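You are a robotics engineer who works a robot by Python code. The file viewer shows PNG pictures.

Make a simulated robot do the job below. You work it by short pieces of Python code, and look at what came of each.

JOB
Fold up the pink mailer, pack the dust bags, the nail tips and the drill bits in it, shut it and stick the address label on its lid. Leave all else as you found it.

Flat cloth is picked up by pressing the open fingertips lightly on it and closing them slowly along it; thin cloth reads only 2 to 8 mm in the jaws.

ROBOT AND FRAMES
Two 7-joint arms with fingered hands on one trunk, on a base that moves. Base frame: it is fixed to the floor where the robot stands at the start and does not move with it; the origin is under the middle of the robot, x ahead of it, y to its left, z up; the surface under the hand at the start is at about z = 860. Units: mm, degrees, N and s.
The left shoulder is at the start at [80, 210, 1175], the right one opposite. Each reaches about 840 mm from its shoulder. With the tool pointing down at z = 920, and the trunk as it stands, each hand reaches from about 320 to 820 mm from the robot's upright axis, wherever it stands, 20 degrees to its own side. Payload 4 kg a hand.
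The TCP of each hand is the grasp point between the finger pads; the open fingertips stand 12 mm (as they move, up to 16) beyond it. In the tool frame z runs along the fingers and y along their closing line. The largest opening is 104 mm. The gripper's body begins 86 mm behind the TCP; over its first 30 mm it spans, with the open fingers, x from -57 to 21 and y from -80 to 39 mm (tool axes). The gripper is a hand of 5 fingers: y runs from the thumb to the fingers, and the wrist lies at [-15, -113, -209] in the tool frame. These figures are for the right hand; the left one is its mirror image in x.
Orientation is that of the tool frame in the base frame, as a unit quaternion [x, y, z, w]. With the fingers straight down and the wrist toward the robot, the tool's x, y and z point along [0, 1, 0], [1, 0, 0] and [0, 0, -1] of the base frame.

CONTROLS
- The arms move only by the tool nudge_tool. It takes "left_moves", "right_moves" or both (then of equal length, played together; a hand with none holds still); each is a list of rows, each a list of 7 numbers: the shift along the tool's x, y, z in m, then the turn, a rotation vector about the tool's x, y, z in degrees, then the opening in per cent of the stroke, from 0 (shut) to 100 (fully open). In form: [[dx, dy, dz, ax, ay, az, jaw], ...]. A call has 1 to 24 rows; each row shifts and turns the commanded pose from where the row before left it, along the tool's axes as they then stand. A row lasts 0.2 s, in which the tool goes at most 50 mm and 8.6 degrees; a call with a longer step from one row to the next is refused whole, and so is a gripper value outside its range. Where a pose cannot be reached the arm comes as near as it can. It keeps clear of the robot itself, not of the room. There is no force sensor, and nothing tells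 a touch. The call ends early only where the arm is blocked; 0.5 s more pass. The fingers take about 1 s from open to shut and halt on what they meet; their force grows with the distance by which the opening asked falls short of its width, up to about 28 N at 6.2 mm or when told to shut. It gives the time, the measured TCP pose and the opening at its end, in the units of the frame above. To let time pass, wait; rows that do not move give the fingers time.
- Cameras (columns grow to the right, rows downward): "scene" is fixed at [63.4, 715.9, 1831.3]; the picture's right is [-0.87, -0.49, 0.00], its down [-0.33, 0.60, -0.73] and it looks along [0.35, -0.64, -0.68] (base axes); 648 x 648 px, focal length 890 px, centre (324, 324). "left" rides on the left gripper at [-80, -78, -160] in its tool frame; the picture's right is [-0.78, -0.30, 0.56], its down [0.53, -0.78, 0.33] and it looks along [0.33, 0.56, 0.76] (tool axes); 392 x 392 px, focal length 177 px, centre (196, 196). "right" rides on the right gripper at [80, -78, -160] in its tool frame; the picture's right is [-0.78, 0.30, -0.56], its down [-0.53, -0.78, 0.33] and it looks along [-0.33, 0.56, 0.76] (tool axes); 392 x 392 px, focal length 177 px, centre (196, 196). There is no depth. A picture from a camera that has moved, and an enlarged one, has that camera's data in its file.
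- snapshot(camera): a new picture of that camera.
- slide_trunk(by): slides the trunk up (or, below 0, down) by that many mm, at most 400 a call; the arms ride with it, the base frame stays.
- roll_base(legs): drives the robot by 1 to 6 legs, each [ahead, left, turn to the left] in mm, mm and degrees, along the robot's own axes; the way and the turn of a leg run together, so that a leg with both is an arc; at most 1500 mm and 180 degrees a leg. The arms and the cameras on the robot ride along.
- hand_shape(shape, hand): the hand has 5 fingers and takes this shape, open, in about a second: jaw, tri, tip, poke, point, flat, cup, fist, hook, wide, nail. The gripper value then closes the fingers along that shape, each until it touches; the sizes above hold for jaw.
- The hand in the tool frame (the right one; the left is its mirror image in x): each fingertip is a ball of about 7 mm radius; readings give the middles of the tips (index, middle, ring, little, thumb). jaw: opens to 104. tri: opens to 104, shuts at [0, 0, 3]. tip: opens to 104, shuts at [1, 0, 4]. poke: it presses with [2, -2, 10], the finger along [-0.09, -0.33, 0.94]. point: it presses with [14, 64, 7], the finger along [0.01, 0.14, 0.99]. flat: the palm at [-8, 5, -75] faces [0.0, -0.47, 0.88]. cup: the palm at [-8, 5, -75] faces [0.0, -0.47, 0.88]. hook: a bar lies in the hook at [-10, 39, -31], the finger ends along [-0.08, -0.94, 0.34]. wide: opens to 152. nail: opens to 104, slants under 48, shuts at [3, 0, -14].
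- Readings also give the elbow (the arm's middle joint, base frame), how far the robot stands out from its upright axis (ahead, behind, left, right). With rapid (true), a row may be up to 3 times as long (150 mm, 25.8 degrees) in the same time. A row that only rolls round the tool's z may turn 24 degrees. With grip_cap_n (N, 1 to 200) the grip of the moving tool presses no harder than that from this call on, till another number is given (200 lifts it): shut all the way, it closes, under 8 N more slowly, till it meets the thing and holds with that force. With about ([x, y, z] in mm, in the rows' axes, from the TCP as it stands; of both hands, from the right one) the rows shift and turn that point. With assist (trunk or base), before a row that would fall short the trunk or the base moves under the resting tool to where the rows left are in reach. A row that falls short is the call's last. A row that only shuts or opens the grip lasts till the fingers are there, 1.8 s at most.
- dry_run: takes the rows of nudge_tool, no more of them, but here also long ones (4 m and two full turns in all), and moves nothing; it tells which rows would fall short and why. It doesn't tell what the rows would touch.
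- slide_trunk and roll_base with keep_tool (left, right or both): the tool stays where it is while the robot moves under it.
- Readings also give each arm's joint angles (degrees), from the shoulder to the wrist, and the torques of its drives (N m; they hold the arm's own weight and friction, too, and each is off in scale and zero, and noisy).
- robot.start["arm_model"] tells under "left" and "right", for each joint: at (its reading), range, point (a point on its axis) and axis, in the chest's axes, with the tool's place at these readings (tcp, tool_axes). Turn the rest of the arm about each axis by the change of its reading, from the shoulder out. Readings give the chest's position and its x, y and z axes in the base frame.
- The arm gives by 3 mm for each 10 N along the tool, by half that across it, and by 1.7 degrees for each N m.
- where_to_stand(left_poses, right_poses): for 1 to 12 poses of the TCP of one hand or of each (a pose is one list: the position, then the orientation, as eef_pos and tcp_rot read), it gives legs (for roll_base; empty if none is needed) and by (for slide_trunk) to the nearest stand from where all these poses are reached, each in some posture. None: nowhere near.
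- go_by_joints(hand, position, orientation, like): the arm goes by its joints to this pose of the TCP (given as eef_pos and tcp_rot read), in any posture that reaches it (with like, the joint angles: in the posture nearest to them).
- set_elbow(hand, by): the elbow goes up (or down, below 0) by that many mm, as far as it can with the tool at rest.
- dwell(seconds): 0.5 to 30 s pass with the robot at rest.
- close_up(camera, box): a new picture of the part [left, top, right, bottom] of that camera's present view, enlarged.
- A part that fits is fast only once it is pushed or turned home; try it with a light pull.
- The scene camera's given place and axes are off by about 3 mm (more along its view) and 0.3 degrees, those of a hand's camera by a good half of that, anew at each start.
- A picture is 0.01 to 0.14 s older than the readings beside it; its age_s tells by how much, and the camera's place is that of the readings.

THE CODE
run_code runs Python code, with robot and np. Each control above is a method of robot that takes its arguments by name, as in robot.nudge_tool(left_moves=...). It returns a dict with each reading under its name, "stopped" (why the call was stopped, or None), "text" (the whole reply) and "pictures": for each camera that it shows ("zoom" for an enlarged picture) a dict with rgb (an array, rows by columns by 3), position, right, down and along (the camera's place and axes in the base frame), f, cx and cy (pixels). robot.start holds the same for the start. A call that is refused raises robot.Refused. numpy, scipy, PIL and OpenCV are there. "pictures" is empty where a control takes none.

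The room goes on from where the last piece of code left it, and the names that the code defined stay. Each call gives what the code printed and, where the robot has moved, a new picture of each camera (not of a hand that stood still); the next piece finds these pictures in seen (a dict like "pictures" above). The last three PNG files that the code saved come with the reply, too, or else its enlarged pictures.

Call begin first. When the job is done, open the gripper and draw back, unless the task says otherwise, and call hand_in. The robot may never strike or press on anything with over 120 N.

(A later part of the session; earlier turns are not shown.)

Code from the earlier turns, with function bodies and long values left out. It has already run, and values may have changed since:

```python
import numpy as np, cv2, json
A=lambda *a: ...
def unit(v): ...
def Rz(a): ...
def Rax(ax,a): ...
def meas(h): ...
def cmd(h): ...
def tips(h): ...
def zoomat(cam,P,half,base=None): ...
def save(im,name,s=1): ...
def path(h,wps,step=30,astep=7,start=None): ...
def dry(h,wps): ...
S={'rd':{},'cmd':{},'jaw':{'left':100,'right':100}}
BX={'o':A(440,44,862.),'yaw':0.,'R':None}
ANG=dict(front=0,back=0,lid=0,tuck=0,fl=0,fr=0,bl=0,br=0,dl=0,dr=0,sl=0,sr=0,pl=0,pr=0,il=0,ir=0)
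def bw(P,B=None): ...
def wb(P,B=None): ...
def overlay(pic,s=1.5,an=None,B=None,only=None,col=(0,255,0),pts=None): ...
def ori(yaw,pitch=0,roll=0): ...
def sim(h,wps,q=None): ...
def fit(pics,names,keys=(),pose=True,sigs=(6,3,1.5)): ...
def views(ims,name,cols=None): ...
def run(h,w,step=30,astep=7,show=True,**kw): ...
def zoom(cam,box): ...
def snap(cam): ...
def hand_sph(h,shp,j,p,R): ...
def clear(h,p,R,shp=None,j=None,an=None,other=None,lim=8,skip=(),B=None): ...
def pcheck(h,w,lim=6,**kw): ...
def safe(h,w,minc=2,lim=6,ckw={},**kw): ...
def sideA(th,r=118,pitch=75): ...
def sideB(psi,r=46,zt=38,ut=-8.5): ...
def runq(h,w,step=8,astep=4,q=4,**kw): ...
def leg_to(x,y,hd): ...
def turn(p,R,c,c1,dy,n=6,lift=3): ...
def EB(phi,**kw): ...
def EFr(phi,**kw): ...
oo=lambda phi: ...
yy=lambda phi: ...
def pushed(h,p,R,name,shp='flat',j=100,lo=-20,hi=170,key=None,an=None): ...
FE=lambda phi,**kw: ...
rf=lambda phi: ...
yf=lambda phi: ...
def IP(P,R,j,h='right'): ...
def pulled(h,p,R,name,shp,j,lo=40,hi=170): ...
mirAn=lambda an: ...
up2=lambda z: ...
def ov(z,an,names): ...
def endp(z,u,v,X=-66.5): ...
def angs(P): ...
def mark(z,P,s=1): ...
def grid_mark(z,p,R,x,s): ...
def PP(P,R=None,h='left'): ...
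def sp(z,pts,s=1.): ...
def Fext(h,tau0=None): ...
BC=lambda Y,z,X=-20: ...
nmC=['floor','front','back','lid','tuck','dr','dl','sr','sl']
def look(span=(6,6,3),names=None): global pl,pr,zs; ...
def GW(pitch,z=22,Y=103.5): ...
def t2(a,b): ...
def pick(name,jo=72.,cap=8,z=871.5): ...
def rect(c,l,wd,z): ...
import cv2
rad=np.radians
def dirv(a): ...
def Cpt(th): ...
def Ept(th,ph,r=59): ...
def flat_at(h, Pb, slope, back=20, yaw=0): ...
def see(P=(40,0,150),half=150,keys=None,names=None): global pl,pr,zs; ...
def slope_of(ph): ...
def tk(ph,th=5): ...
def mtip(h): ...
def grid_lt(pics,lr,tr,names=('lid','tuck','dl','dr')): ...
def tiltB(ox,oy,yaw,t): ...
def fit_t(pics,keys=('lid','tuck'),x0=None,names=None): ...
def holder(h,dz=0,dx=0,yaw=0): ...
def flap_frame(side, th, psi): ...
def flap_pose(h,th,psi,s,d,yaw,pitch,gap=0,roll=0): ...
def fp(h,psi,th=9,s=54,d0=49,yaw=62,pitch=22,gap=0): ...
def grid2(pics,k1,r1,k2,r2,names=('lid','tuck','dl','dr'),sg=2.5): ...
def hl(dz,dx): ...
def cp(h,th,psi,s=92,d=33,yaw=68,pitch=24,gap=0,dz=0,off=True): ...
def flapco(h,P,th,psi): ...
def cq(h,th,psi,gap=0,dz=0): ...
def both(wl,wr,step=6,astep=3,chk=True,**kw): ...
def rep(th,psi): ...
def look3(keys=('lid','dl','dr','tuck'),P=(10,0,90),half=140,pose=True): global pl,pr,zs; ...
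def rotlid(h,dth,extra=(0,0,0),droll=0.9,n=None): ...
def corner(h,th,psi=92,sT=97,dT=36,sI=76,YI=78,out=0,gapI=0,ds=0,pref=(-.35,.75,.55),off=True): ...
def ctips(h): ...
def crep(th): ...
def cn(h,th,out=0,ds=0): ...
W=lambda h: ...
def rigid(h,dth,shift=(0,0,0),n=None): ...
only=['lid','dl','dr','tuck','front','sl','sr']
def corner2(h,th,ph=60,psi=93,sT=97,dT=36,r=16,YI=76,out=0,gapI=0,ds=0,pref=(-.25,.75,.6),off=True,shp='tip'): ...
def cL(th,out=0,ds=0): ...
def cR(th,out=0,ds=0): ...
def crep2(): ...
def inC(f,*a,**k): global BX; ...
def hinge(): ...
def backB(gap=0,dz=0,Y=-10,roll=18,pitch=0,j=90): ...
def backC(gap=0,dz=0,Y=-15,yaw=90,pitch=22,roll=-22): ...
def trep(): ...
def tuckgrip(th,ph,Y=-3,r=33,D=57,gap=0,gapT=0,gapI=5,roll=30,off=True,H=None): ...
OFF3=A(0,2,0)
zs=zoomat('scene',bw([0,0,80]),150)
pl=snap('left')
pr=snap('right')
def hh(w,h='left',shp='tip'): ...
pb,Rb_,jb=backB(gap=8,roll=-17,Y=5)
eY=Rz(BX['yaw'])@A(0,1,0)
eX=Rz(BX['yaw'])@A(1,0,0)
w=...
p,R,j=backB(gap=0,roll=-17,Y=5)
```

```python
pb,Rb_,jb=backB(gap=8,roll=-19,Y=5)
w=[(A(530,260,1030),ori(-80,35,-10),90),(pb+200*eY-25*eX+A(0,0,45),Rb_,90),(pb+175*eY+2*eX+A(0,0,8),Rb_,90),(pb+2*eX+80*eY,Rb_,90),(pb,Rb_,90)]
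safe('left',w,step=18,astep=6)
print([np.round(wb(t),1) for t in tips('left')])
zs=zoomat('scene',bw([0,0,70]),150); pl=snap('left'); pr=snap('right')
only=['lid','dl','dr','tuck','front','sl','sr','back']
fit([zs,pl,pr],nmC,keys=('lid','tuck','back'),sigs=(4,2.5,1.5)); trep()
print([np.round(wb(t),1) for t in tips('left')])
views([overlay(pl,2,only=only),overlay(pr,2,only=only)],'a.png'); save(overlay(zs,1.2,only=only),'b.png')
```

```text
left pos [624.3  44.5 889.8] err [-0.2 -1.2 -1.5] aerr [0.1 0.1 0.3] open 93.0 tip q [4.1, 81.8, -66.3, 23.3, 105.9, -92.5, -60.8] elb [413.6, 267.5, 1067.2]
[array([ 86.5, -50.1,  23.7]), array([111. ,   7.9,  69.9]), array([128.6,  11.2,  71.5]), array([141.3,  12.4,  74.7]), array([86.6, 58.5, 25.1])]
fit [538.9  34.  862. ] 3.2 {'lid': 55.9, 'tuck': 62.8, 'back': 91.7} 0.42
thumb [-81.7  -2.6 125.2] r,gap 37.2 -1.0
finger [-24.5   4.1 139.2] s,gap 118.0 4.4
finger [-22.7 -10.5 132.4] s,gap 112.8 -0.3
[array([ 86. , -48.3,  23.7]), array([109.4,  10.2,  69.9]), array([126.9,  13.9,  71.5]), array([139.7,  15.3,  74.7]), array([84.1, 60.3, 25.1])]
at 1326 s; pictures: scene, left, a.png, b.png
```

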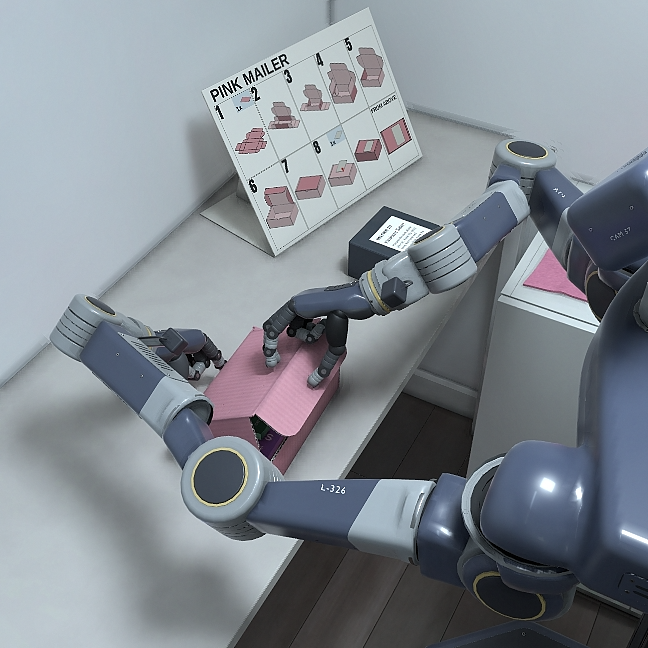

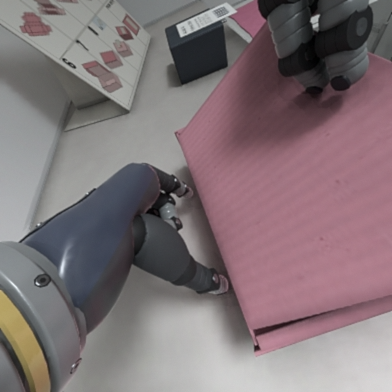

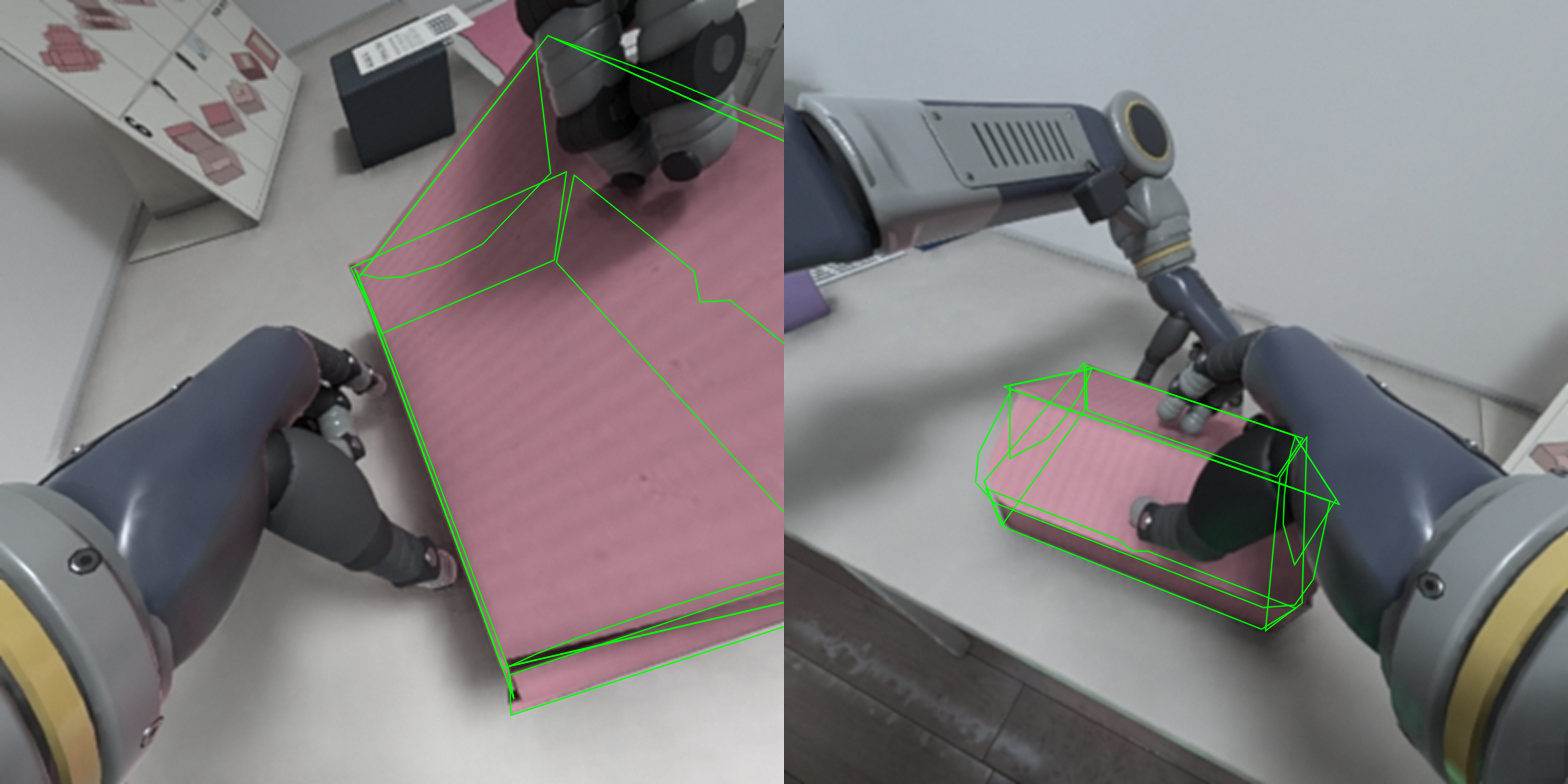

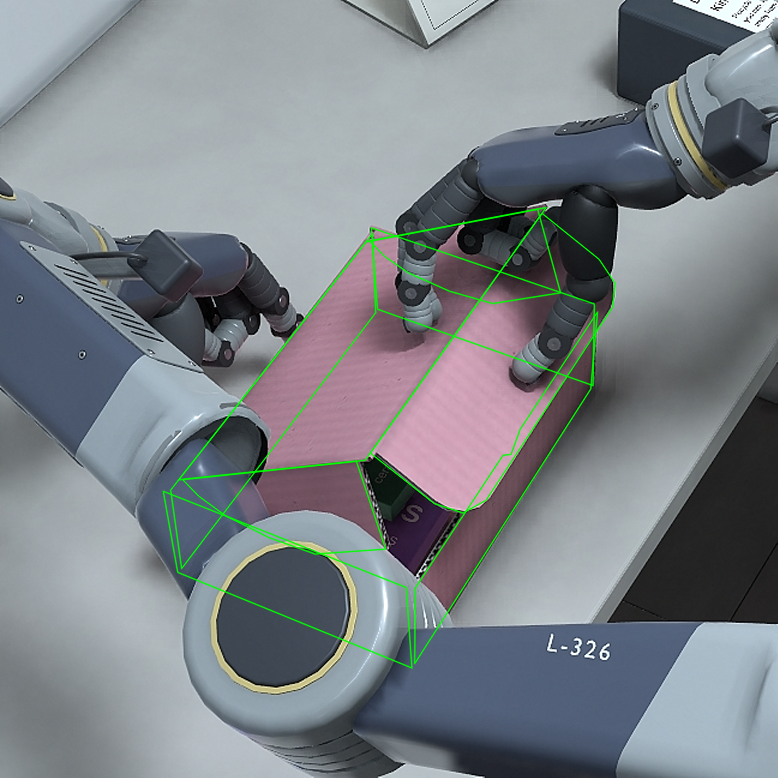

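```python
BX['o'][0]=538.5; BX['yaw']=3.7; ANG.update(back=90,lid=57.6)
p,R=cmd('left'); eX=Rz(BX['yaw'])@A(1,0,0)
run('left',[(p-7*eX,R)],step=3)
BXd=dict(BX); Hd=A(71,0,65.)
OFF3=A(0.5,2,0)
def tg(th,ph,**k):
    keep=dict(BX); BX.update(BXd)
    try: return tuckgrip(th,ph,H=Hd,r=34,**k)
    finally: BX.update(keep)
run('right',[tg(58,ph) for ph in (70,76,82,88,94)],step=3,astep=2)
ANG['tuck']=90
zs=zoomat('scene',bw([0,0,70]),150); pl=snap('left'); pr=snap('right')
fit([zs,pl,pr],nmC,keys=('lid','tuck','back'),sigs=(4,2.5,1.5)); trep()
print([np.round(wb(t),1) for t in tips('left')])
views([overlay(pl,2,only=only),overlay(pr,2,only=only)],'a.png'); save(overlay(zs,1.2,only=only),'b.png')
```

```text
left pos [615.8  46.2 891.5] err [-1.7  1.   0.2] aerr [ 0.  0. -0.] open 93.0 tip q [6.6, 80.7, -66.2, 28.7, 105.6, -91.9, -58.3] elb [410.7, 281.7, 1064.8]
right pos [494.3  27.3 986.8] err [-2.6 -1.2 -0.7] aerr [-0.1 -0.   0.1] open 43.9 tri q [40.6, 77.7, -89.9, 129.0, 18.7, -64.7, 98.6] elb [334.6, -395.6, 1048.7]
fit [538.5  33.1 862. ] 4.0 {'lid': 57.5, 'tuck': 87.6, 'back': 91.6} 0.43
thumb [-71.4  -0.3 109.7] r,gap 33.4 -2.1
finger [-17.8   5.8 137. ] s,gap 110.7 9.3
finger [-14.8  -8.8 130.6] s,gap 104.9 5.3
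[array([ 78.3, -45.5,  24.3]), array([102.8,  12.5,  70.6]), array([120.4,  15.7,  72.3]), array([133.1,  16.9,  75.5]), array([78.8, 61.4, 26.3])]
at 1330 s; pictures: scene, right, left, a.png, b.png
```

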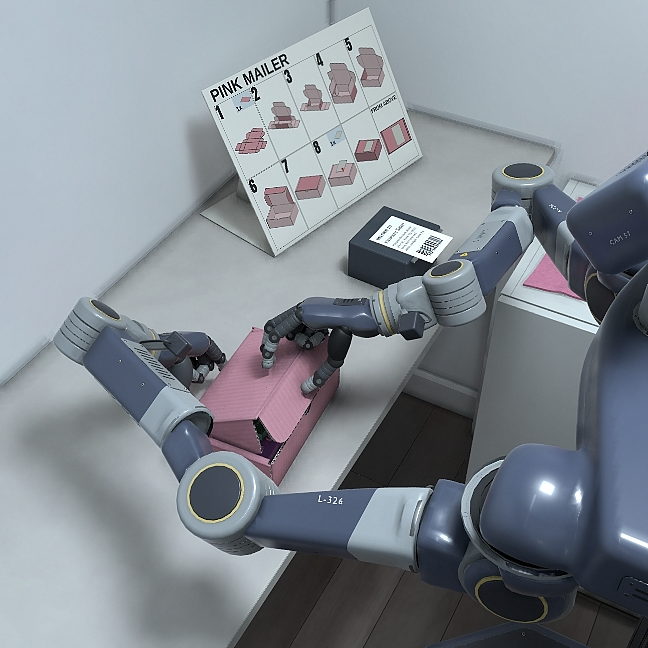

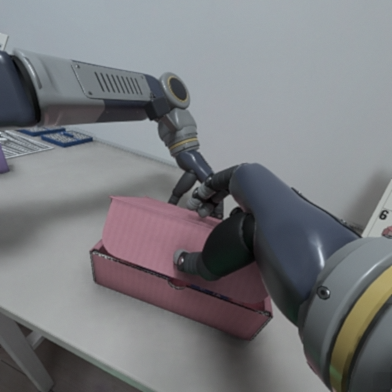

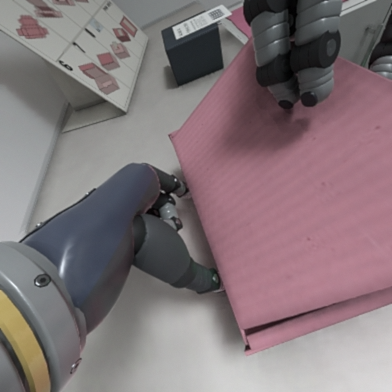

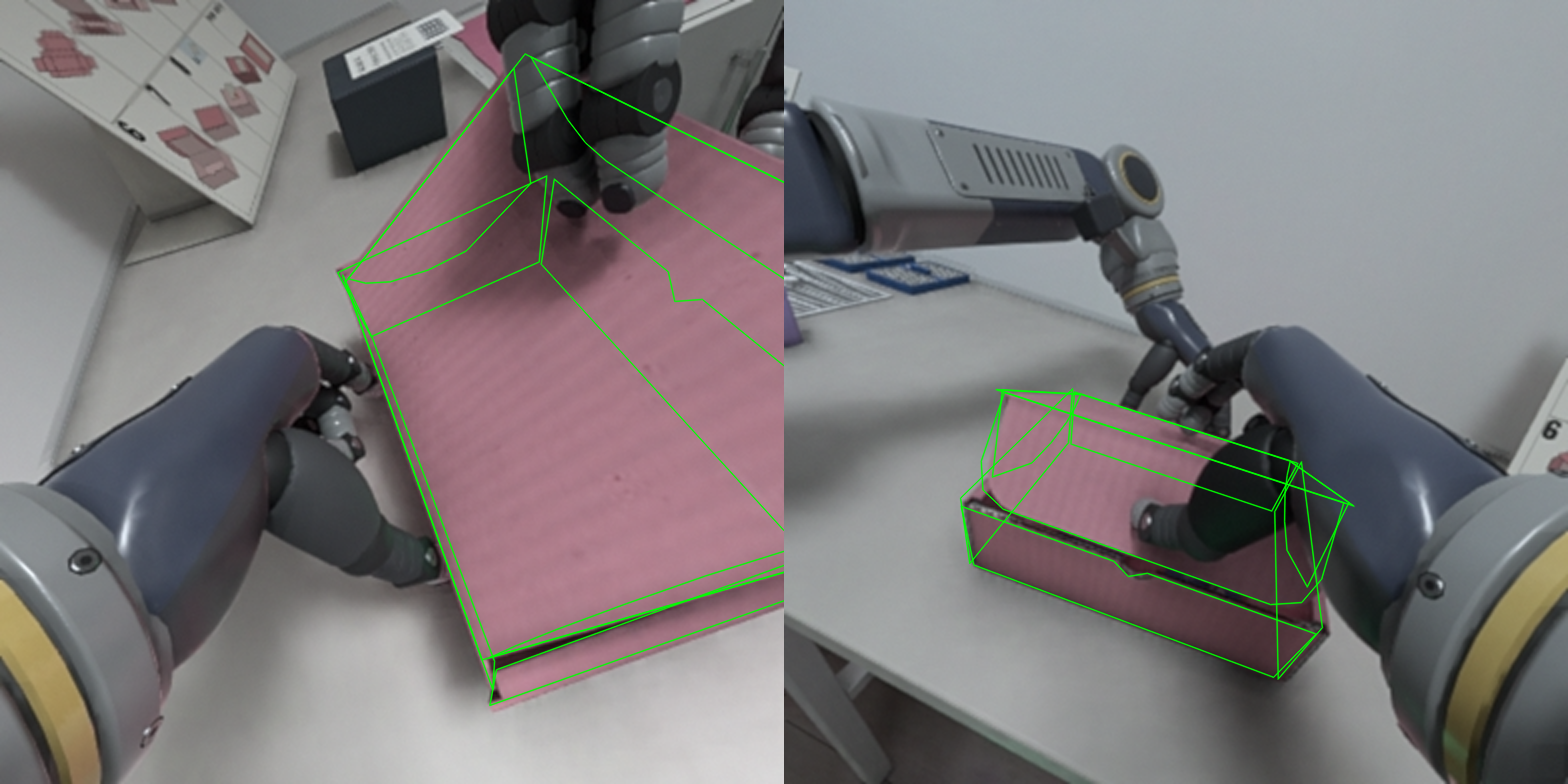

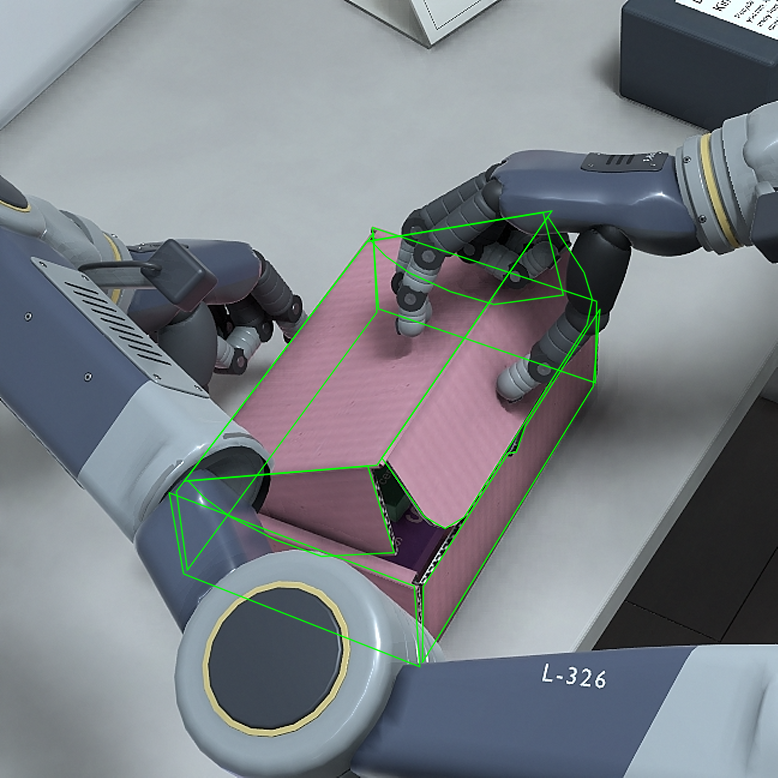

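```python
run('right',[tg(59,99),tg(60.5,104),tg(62,105)],step=3,astep=2)
ANG['tuck']=99;ANG['lid']=60
zs=zoomat('scene',bw([0,0,70]),150); pl=snap('left'); pr=snap('right')
fit([zs,pl,pr],nmC,keys=('lid','tuck','back'),sigs=(4,2.5,1.5)); trep()
def tiprep():
    th=ANG['lid']+ANG['back']-90; E=hinge()+135*dirv(th)+59*dirv(th+ANG['tuck']); print('theta',round(th,1),'tuck edge',E,'rim X',round(-70-64*np.cos(rad(ANG['front'])),1))
tiprep()
z1=zoomat('scene',bw([-65,50,75]),60); z2=zoom('right',[70,200,220,350])
views([overlay(z1,1.2,only=['tuck','front']),overlay(z2,2,only=['tuck','front'])],'a.png'); views([z1['rgb'],cv2.resize(z2['rgb'],(648,648))],'b.png')
```

```text
right pos [496.4  27.1 977. ] err [-1.9 -1.5  0.8] aerr [-0.5  0.3  0.2] open 43.6 tri q [41.8, 73.1, -95.2, 129.5, 6.8, -63.5, 99.3] elb [325.0, -397.5, 1030.6]
fit [541.8  31.8 862. ] 5.0 {'lid': 61.0, 'tuck': 95.9, 'back': 92.4} 0.42
thumb [-71.2   1.9  97.8] r,gap 32.0 -1.7
finger [-19.9   7.5 129.3] s,gap 106.7 10.1
finger [-16.7  -7.3 123.3] s,gap 101.1 6.2
theta 63.4 tuck edge [-74.4   0.   70.1] rim X -73.3
at 1331 s; pictures: scene, right, a.png, b.png
```

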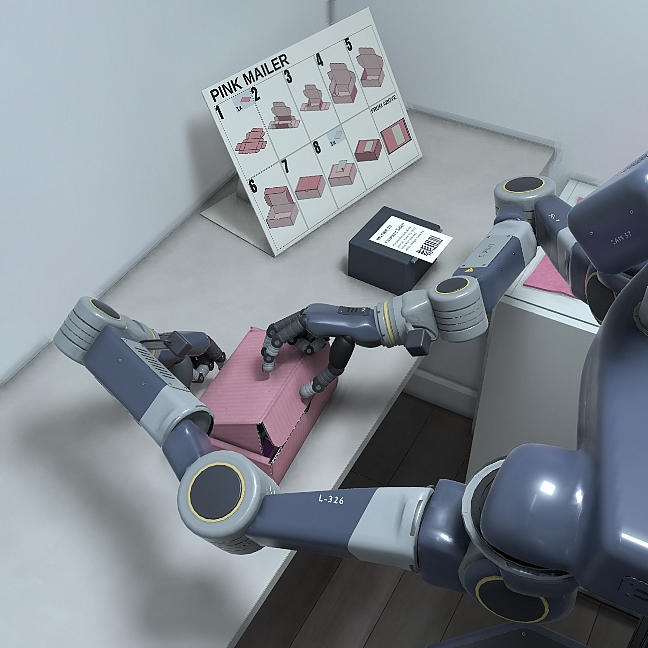

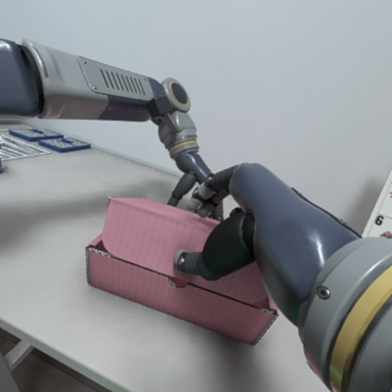

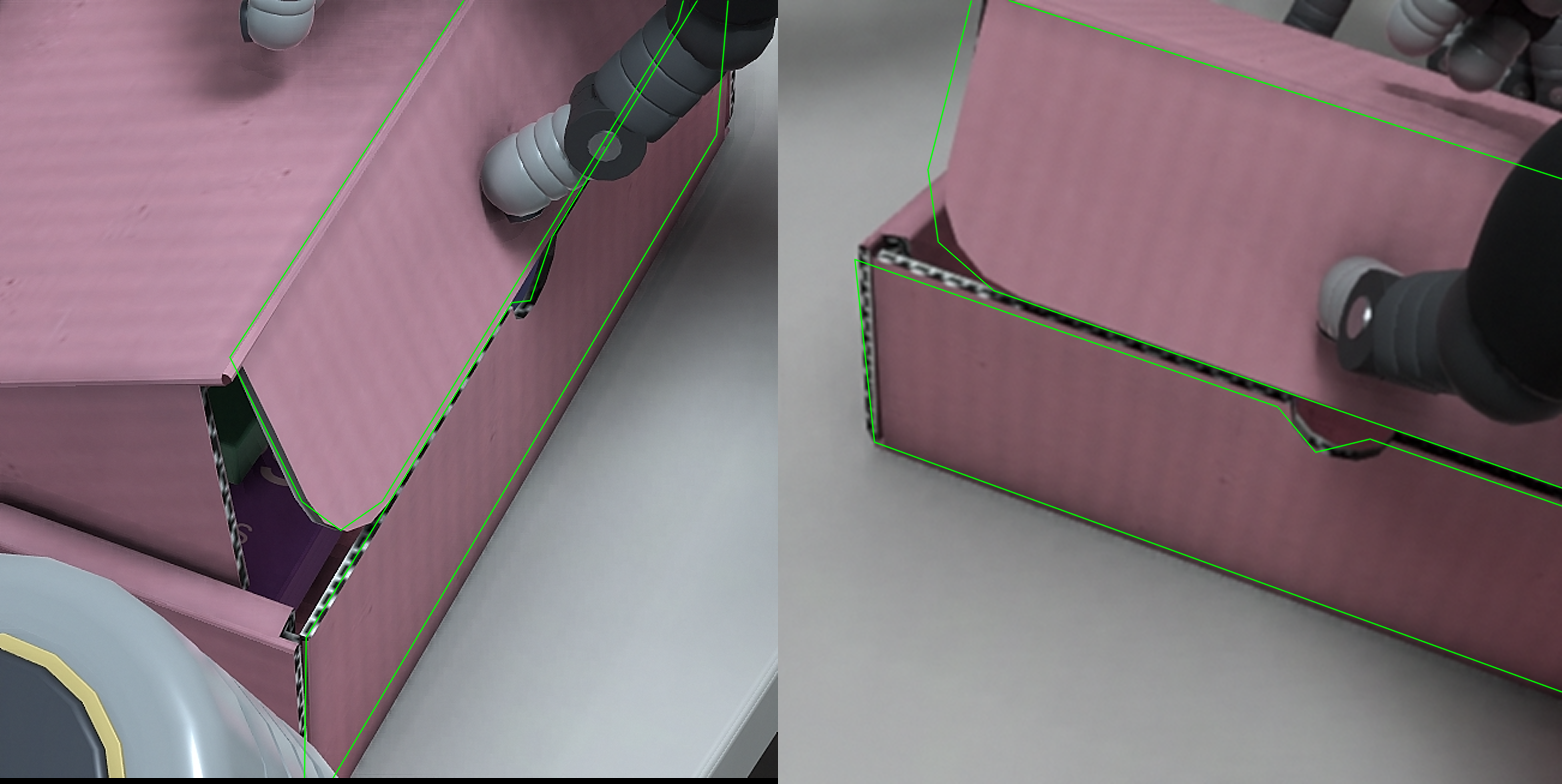

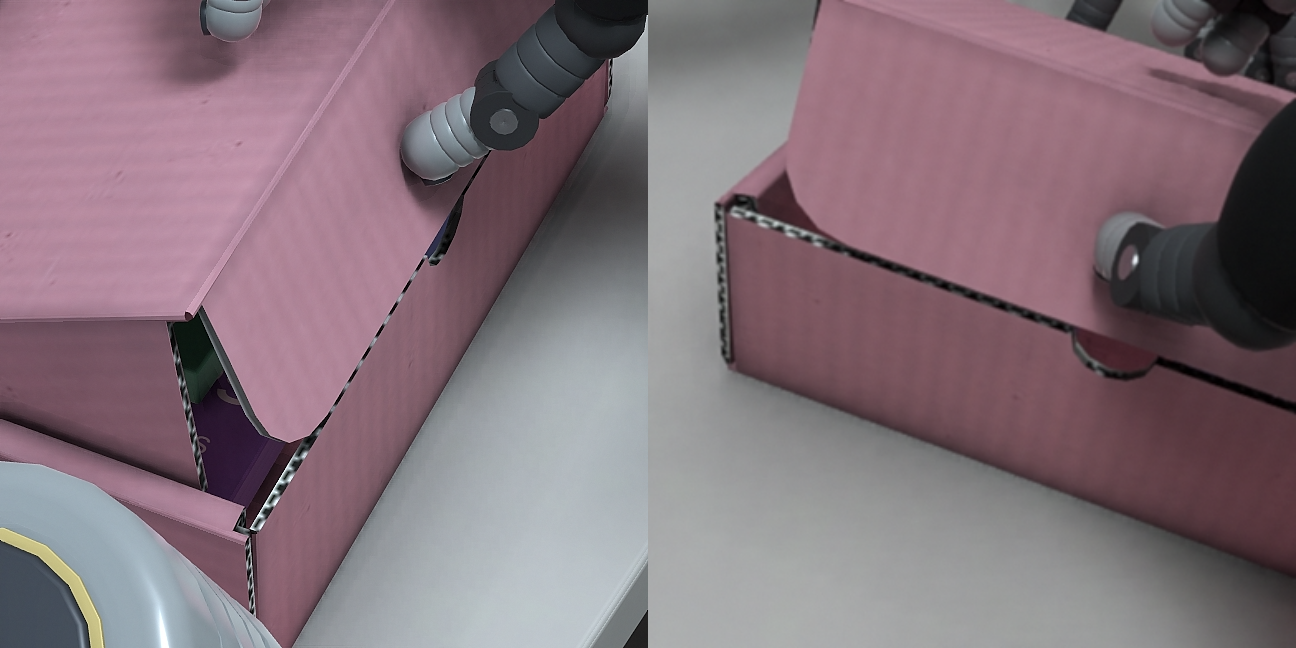

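```python
p,R=cmd('right'); eX=Rz(4.5)@A(1,0,0)
run('right',[(p+4.2*eX+A(0,0,1.2),R)],step=2)
def tl():
    global zs,pl,pr
    zs=zoomat('scene',bw([0,0,70]),150); pl=snap('left'); pr=snap('right')
    fit([zs,pl,pr],nmC,keys=('lid','tuck','back'),sigs=(2.5,1.5)); trep(); tiprep()
    z1=zoomat('scene',bw([-65,50,75]),60); z2=zoom('right',[70,200,220,350])
    views([z1['rgb'],cv2.resize(z2['rgb'],(648,648))],'b.png')
ANG['tuck']=100; tl()
```

```text
right pos [499.6  27.2 979.8] err [-2.9 -1.7  2.4] aerr [-0.6  0.2  0.2] open 44.0 tri q [41.7, 73.7, -95.3, 129.0, 6.9, -62.9, 99.7] elb [326.0, -398.7, 1032.1]
fit [542.9  31.4 862. ] 5.1 {'lid': 58.3, 'tuck': 100.1, 'back': 93.7} 0.43
thumb [-67.8   1.5 100.2] r,gap 30.9 -3.4
finger [-17.8   7.8 132.1] s,gap 105.4 11.8
finger [-14.6  -6.9 126.2] s,gap 99.7 8.0
theta 62.1 tuck edge [-71.6   0.   71.9] rim X -73.3
at 1332 s; pictures: scene, right, left, b.png
```

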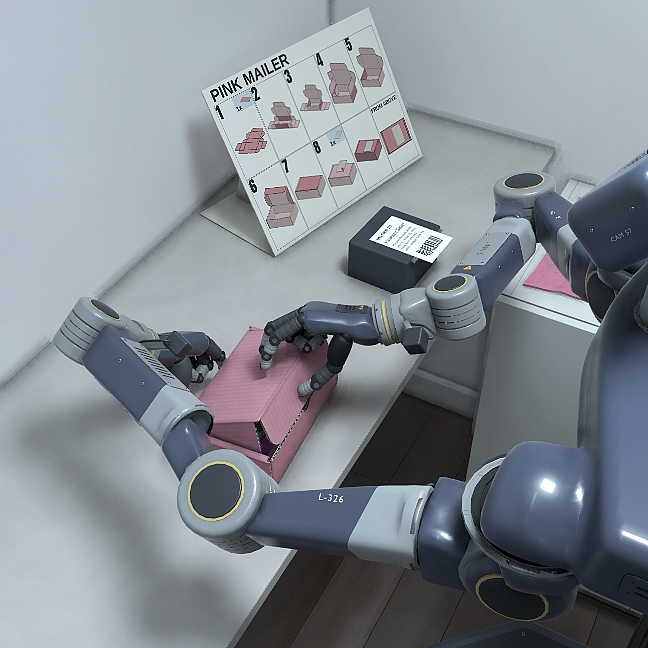

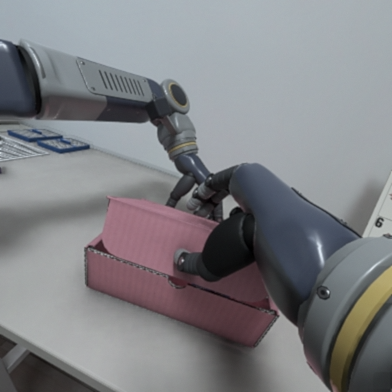

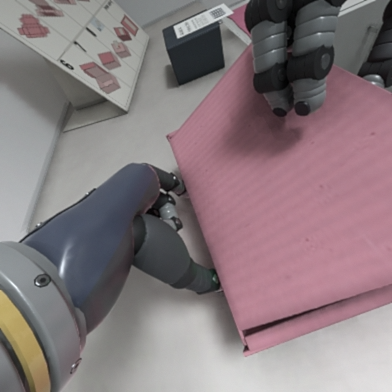

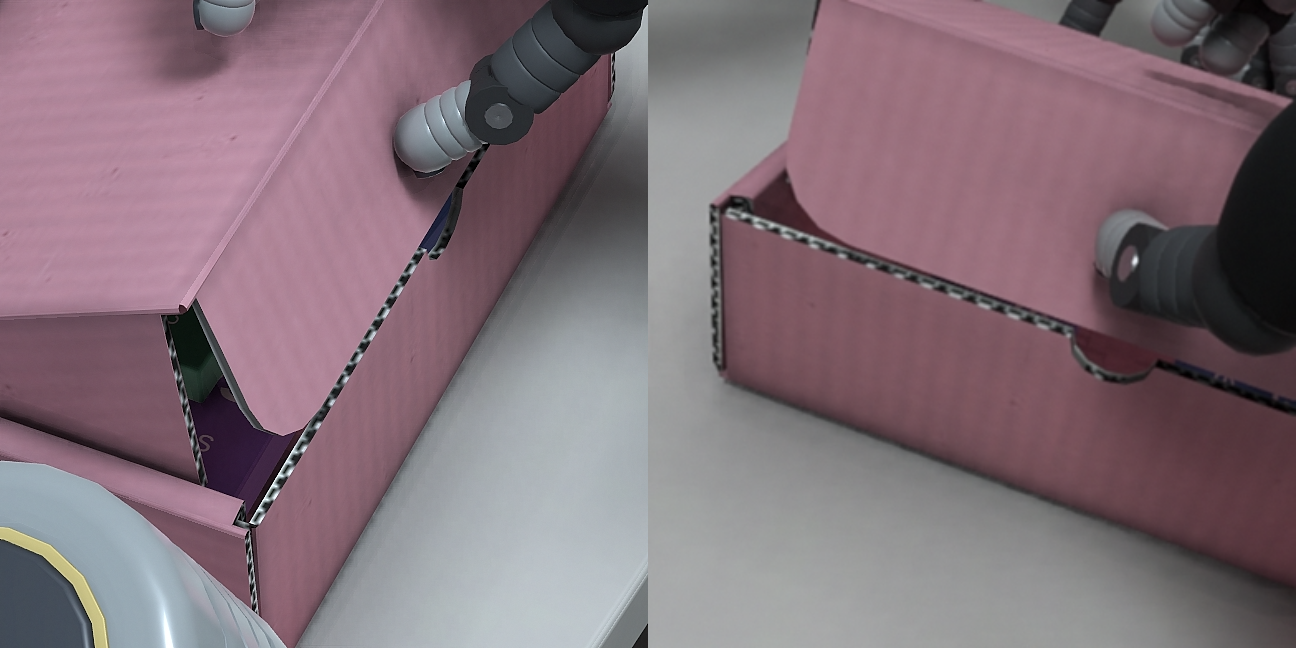

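```python
p,R=cmd('right')
run('right',[(p+3.6*eX+A(0,0,-0.5),R)],step=2)
ANG['tuck']=103; tl()
```

```text
right pos [502.5  28.7 978.4] err [-3.6 -0.5  1.5] aerr [-0.6  0.1  0.2] open 43.4 tri q [41.4, 73.7, -95.2, 128.4, 7.0, -62.7, 99.6] elb [327.0, -398.6, 1037.6]
fit [545.7  32.4 862. ] 5.3 {'lid': 58.2, 'tuck': 101.3, 'back': 93.9} 0.4
thumb [-67.7   2.2  98.8] r,gap 32.0 -3.6
finger [-17.7   8.4 130.7] s,gap 104.3 10.8
finger [-14.5  -6.4 124.8] s,gap 98.7 7.1
theta 62.1 tuck edge [-70.7   0.   71.5] rim X -73.3
at 1333 s; pictures: scene, left, b.png
```

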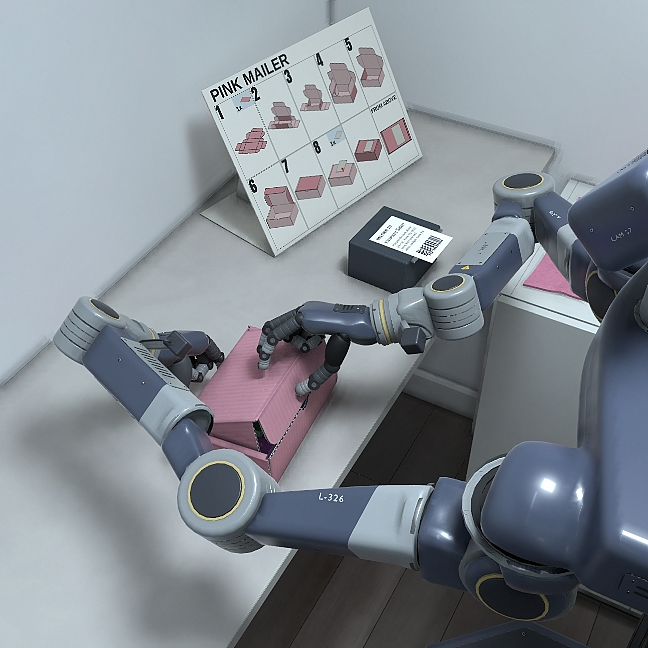

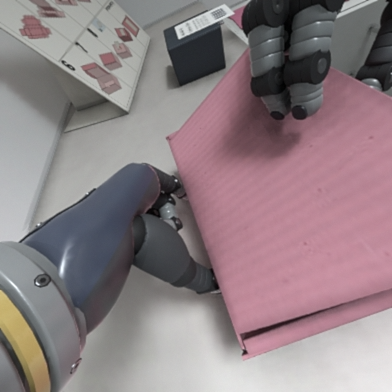

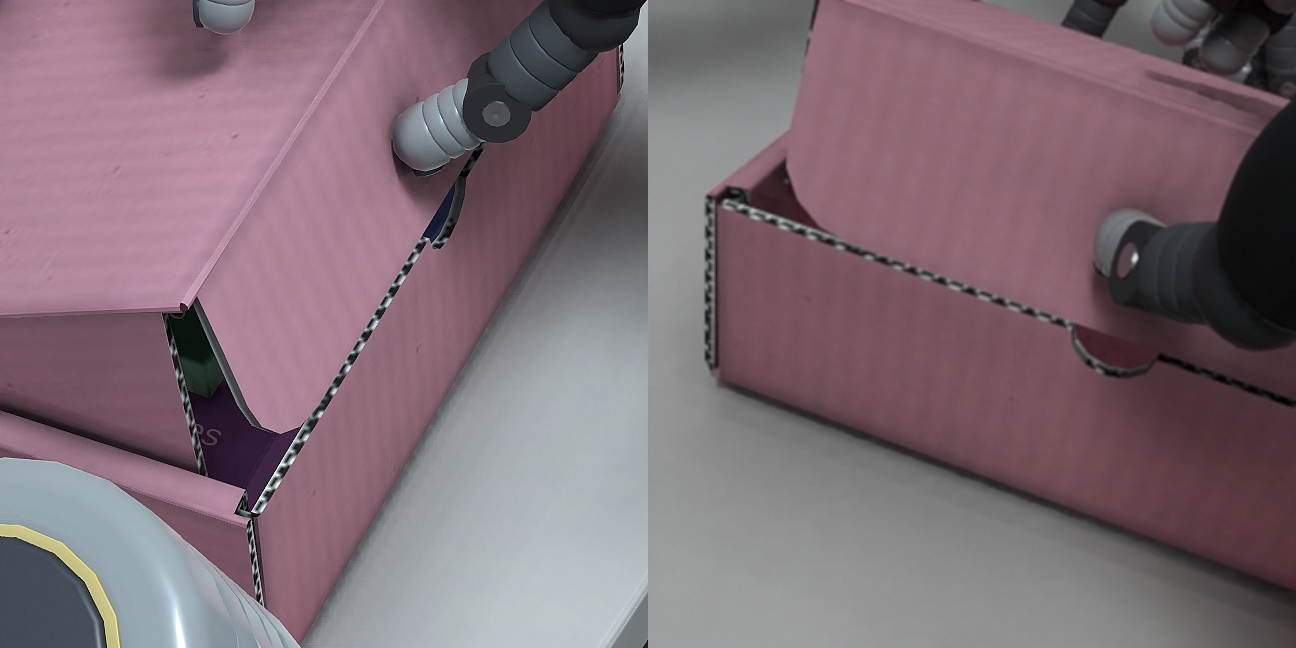

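```python
p,R=cmd('right'); eY=Rz(5)@A(0,1,0); eX=Rz(5)@A(1,0,0)
T=p+R@A(0,-28,3)
def piv(p,R,c,a): Q=Rax(eY,a); return c+Q@(p-c),Q@R
p1,R1=piv(p,R,T,7)
print((p1+R1@A(-10,29,4))-(p+R@A(-10,29,4)))
run('right',[(p1+1.5*eX,R1),(p1+2.5*eX+A(0,0,-2),R1),(p1+2*eX+A(0,0,-6),R1)],step=2,astep=2)
ANG['tuck']=103; tl()
```

```text
[ 2.5  0.2 -6.5]
right pos [507.4  29.2 967.7] err [-2.5 -0.3 -0.3] aerr [-0.5  0.2  0.2] open 44.3 tri q [40.8, 76.9, -92.6, 125.4, 18.6, -61.1, 98.4] elb [334.0, -399.1, 1050.5]
fit [539.1  34.  862. ] 5.2 {'lid': 65.8, 'tuck': 104.7, 'back': 90.6} 0.42
thumb [-60.   -0.5  91.5] r,gap 28.1 -7.2
finger [ -4.7   6.2 116.8] s,gap 88.6 9.3
finger [ -2.3  -8.6 110.5] s,gap 83.8 4.5
theta 66.4 tuck edge [-63.5   0.   60.8] rim X -73.3
at 1336 s; pictures: scene, right, b.png
```

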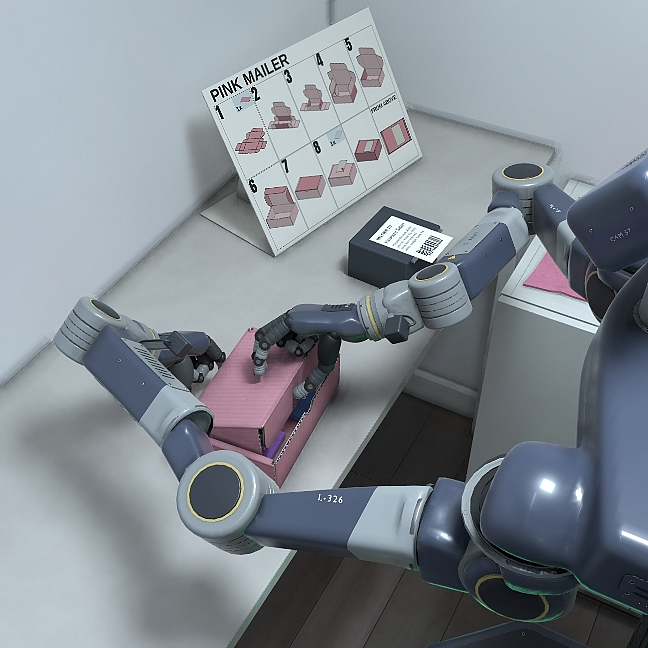

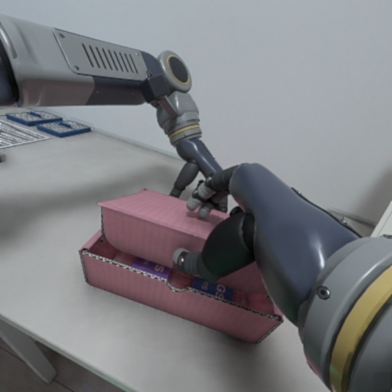

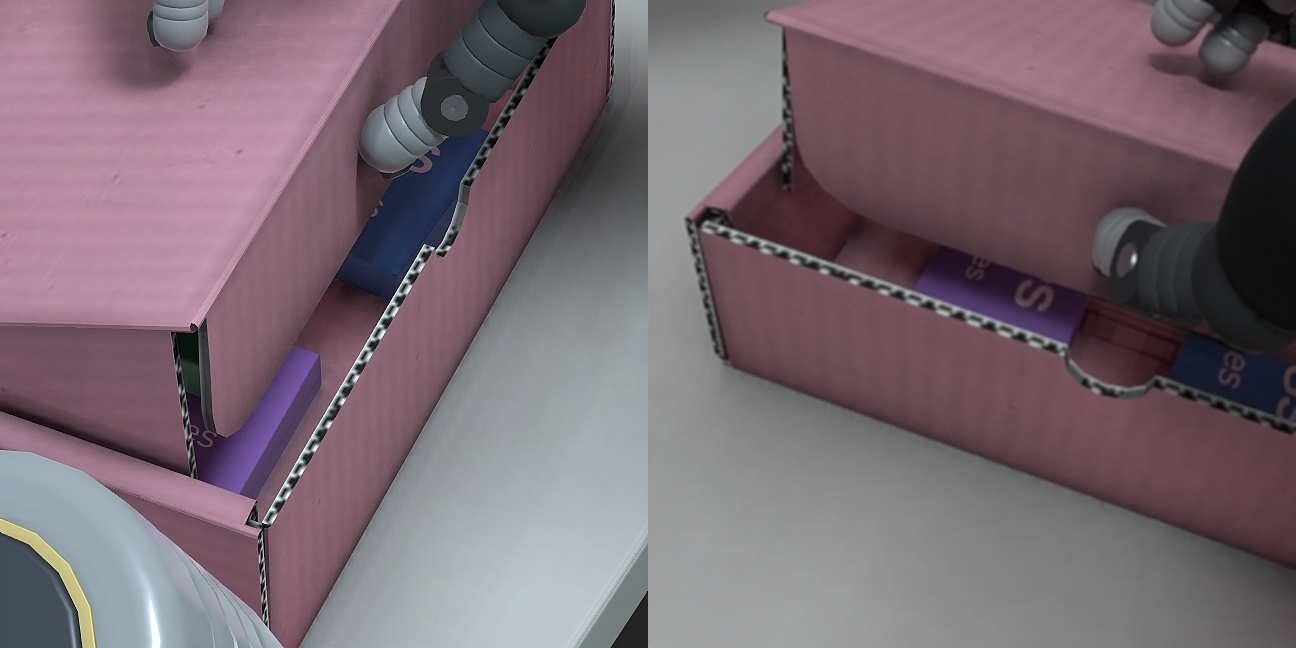

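```python
ANG.update(tuck=117,lid=66,back=89)
fit([zs,pl,pr],nmC,keys=('lid','tuck','back'),sigs=(2.5,1.5)); trep(); tiprep()
p,R=cmd('right')
T=p+R@A(0,-28,3)
p1,R1=piv(p,R,T,4)
run('right',[(p1-4*eX+A(0,0,-5),R1),(p1-10*eX+A(0,0,-10),R1),(p1-20*eX+A(0,0,-8),R1)],step=3,astep=2)
ANG.update(tuck=93,lid=70); tl()
```

```text
fit [537.9  33.4 862. ] 6.0 {'lid': 66.5, 'tuck': 116.6, 'back': 89.5} 0.44
thumb [-58.8   0.8  91.5] r,gap 28.0 -1.3
finger [ -3.3   6.7 116.8] s,gap 88.5 8.9
finger [ -1.1  -8.1 110.5] s,gap 83.9 4.0
theta 66.1 tuck edge [-50.2   0.   60.8] rim X -73.3
right pos [491.6  25.3 958.5] err [ 0.7 -2.5  0.3] aerr [-0.2 -0.5 -0.1] open 42.1 tri q [41.2, 76.4, -92.4, 127.4, 21.6, -63.7, 98.5] elb [329.2, -400.9, 1048.6]
fit [536.   31.6 862. ] 5.5 {'lid': 72.6, 'tuck': 105.3, 'back': 91.4} 0.45
thumb [-70.5  -0.9  86.1] r,gap 16.4 0.5
finger [-16.9   5.7 106. ] s,gap 93.3 7.3
finger [-15.9  -8.7  98.7] s,gap 90.4 0.6
theta 73.9 tuck edge [-62.    0.   43.3] rim X -73.3
at 1339 s; pictures: scene, right, b.png
```

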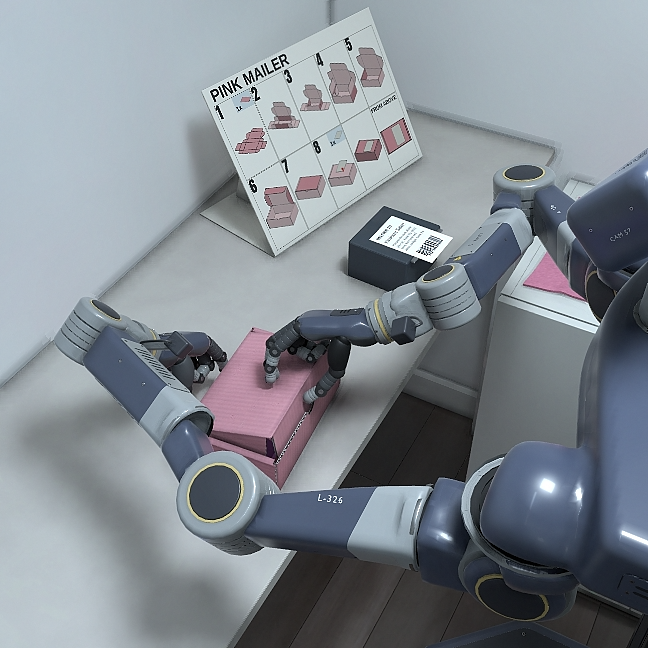

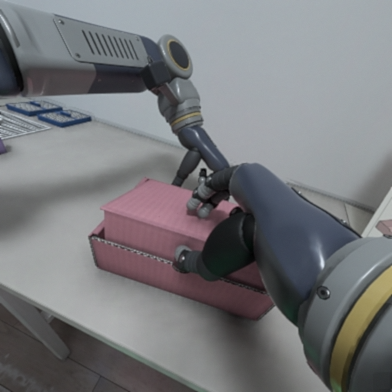

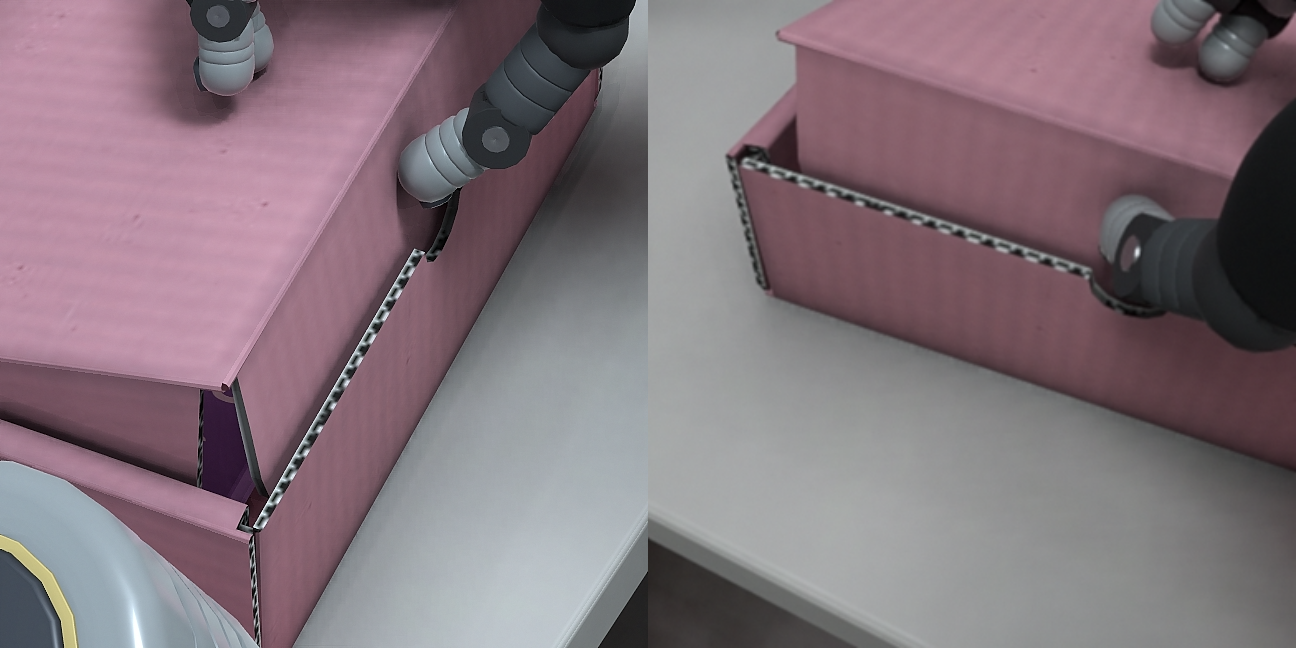

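```python
p,R=cmd('right')
M=p+R@A(-10,29,4)
p1,R1=piv(p,R,M,-22)
w=[(p-6*eX+A(0,0,1.5),R),(p1-10*eX+A(0,0,2.5),R1)]
run('right',w,step=3,astep=3)
ANG.update(tuck=95); tl()
print(tips('right'))
```

```text
right pos [481.5  24.7 949.3] err [-2.2 -2.5 -0.3] aerr [-0.3  0.1 -0.2] open 43.8 tri q [48.3, 61.0, -113.4, 129.3, -27.4, -60.0, 105.6] elb [284.7, -403.0, 981.1]
fit [535.8  31.5 862. ] 5.5 {'lid': 73.1, 'tuck': 94.3, 'back': 93.1} 0.44
thumb [-75.    1.1  65.5] r,gap 32.8 -3.5
finger [-32.1   6.2 106.3] s,gap 105.6 8.3
finger [-28.1  -8.1 100.2] s,gap 100.3 3.2
theta 76.2 tuck edge [-74.4   0.   38.9] rim X -73.3
[[503.2  34.6 968.3]
 [508.5  20.8 962.2]
 [455.7 -25.2 971.5]
 [455.6 -39.1 971.4]
 [461.   25.5 927.5]]
at 1342 s; pictures: scene, right, b.png
```

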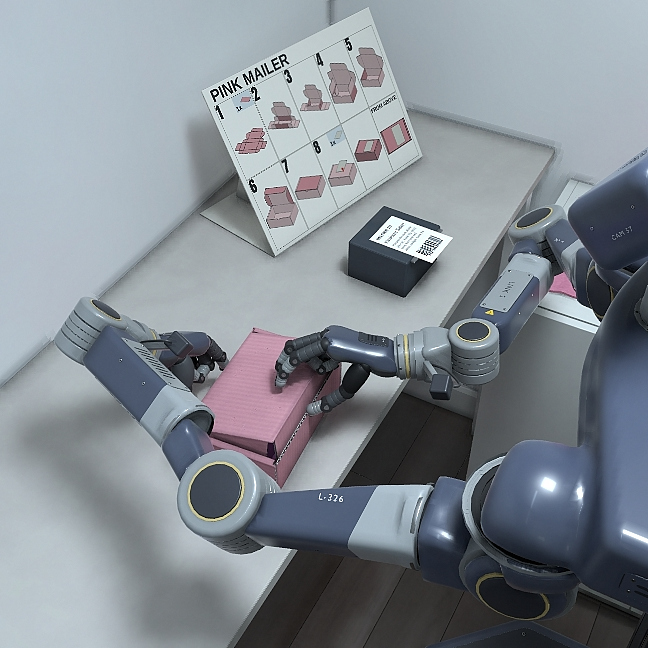

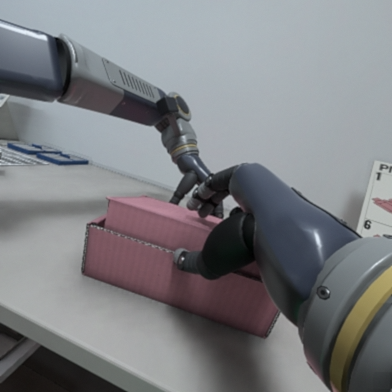

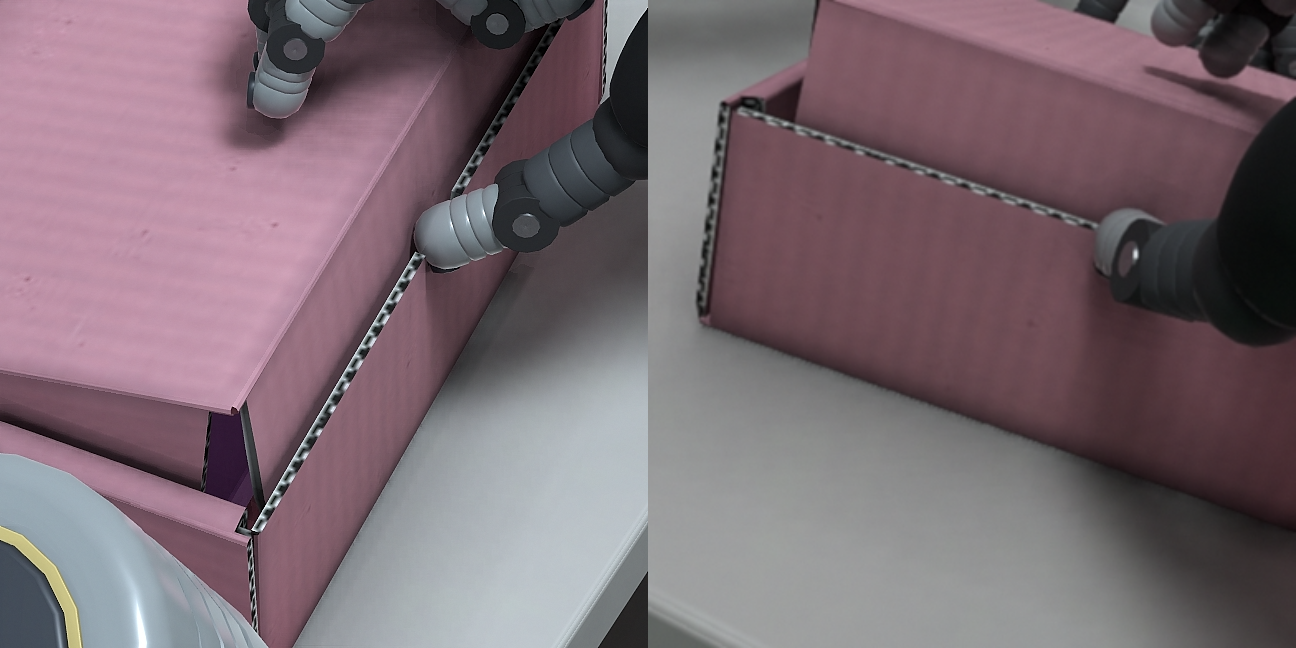

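```python
p,R=cmd('right')
M=p+R@A(-10,29,4)
w=[piv(p,R,M,a) for a in (8,16,24,32,40,47)]
w=[(a+A(0,0,2),b) for a,b in w]
print([np.round(wb(a+b@A(0,-28,3))) for a,b in w])
run('right',w,step=5,astep=4)
print([np.round(wb(t)) for t in tips('right')])
p,R=cmd('right')
run('right',[(p-8*eX+A(0,0,-3),R),(p-10*eX+A(0,0,-20),R)],step=3)
ANG.update(tuck=92,lid=82,back=91); tl()
```

```text
[array([-76.,   3.,  76.]), array([-79.,   3.,  83.]), array([-81.,   3.,  91.]), array([-82.,   3.,  99.]), array([-82.,   3., 107.]), array([-81.,   3., 114.])]
right pos [483.5  26.  974.9] err [ 0.5 -1.2 -0.7] aerr [-0.2 -0.1  0. ] open 44.2 tri q [36.4, 86.0, -77.6, 114.7, 65.7, -70.5, 87.2] elb [352.8, -383.4, 1095.1]
[array([-23.,   7., 110.]), array([-25.,  -7., 102.]), array([-57., -49., 149.]), array([-58., -62., 151.]), array([-82.,   2., 113.])]
right pos [472.5  24.2 955.5] err [-0.5 -2.1 -0.1] aerr [-0.2 -0.2 -0. ] open 43.9 tri q [37.5, 83.7, -81.2, 117.5, 61.4, -69.1, 89.5] elb [348.8, -390.1, 1085.0]
fit [535.3  32.1 862. ] 5.3 {'lid': 83.1, 'tuck': 86.8, 'back': 92.7} 0.43
thumb [-93.    0.6  93.4] r,gap -15.2 19.0
finger [-33.9   5.7  90.2] s,gap 102.5 9.3
finger [-35.6  -8.5  83. ] s,gap 103.7 2.0
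theta 85.8 tuck edge [-75.2   0.   16.3] rim X -73.3
at 1347 s; pictures: scene, right, b.png
```

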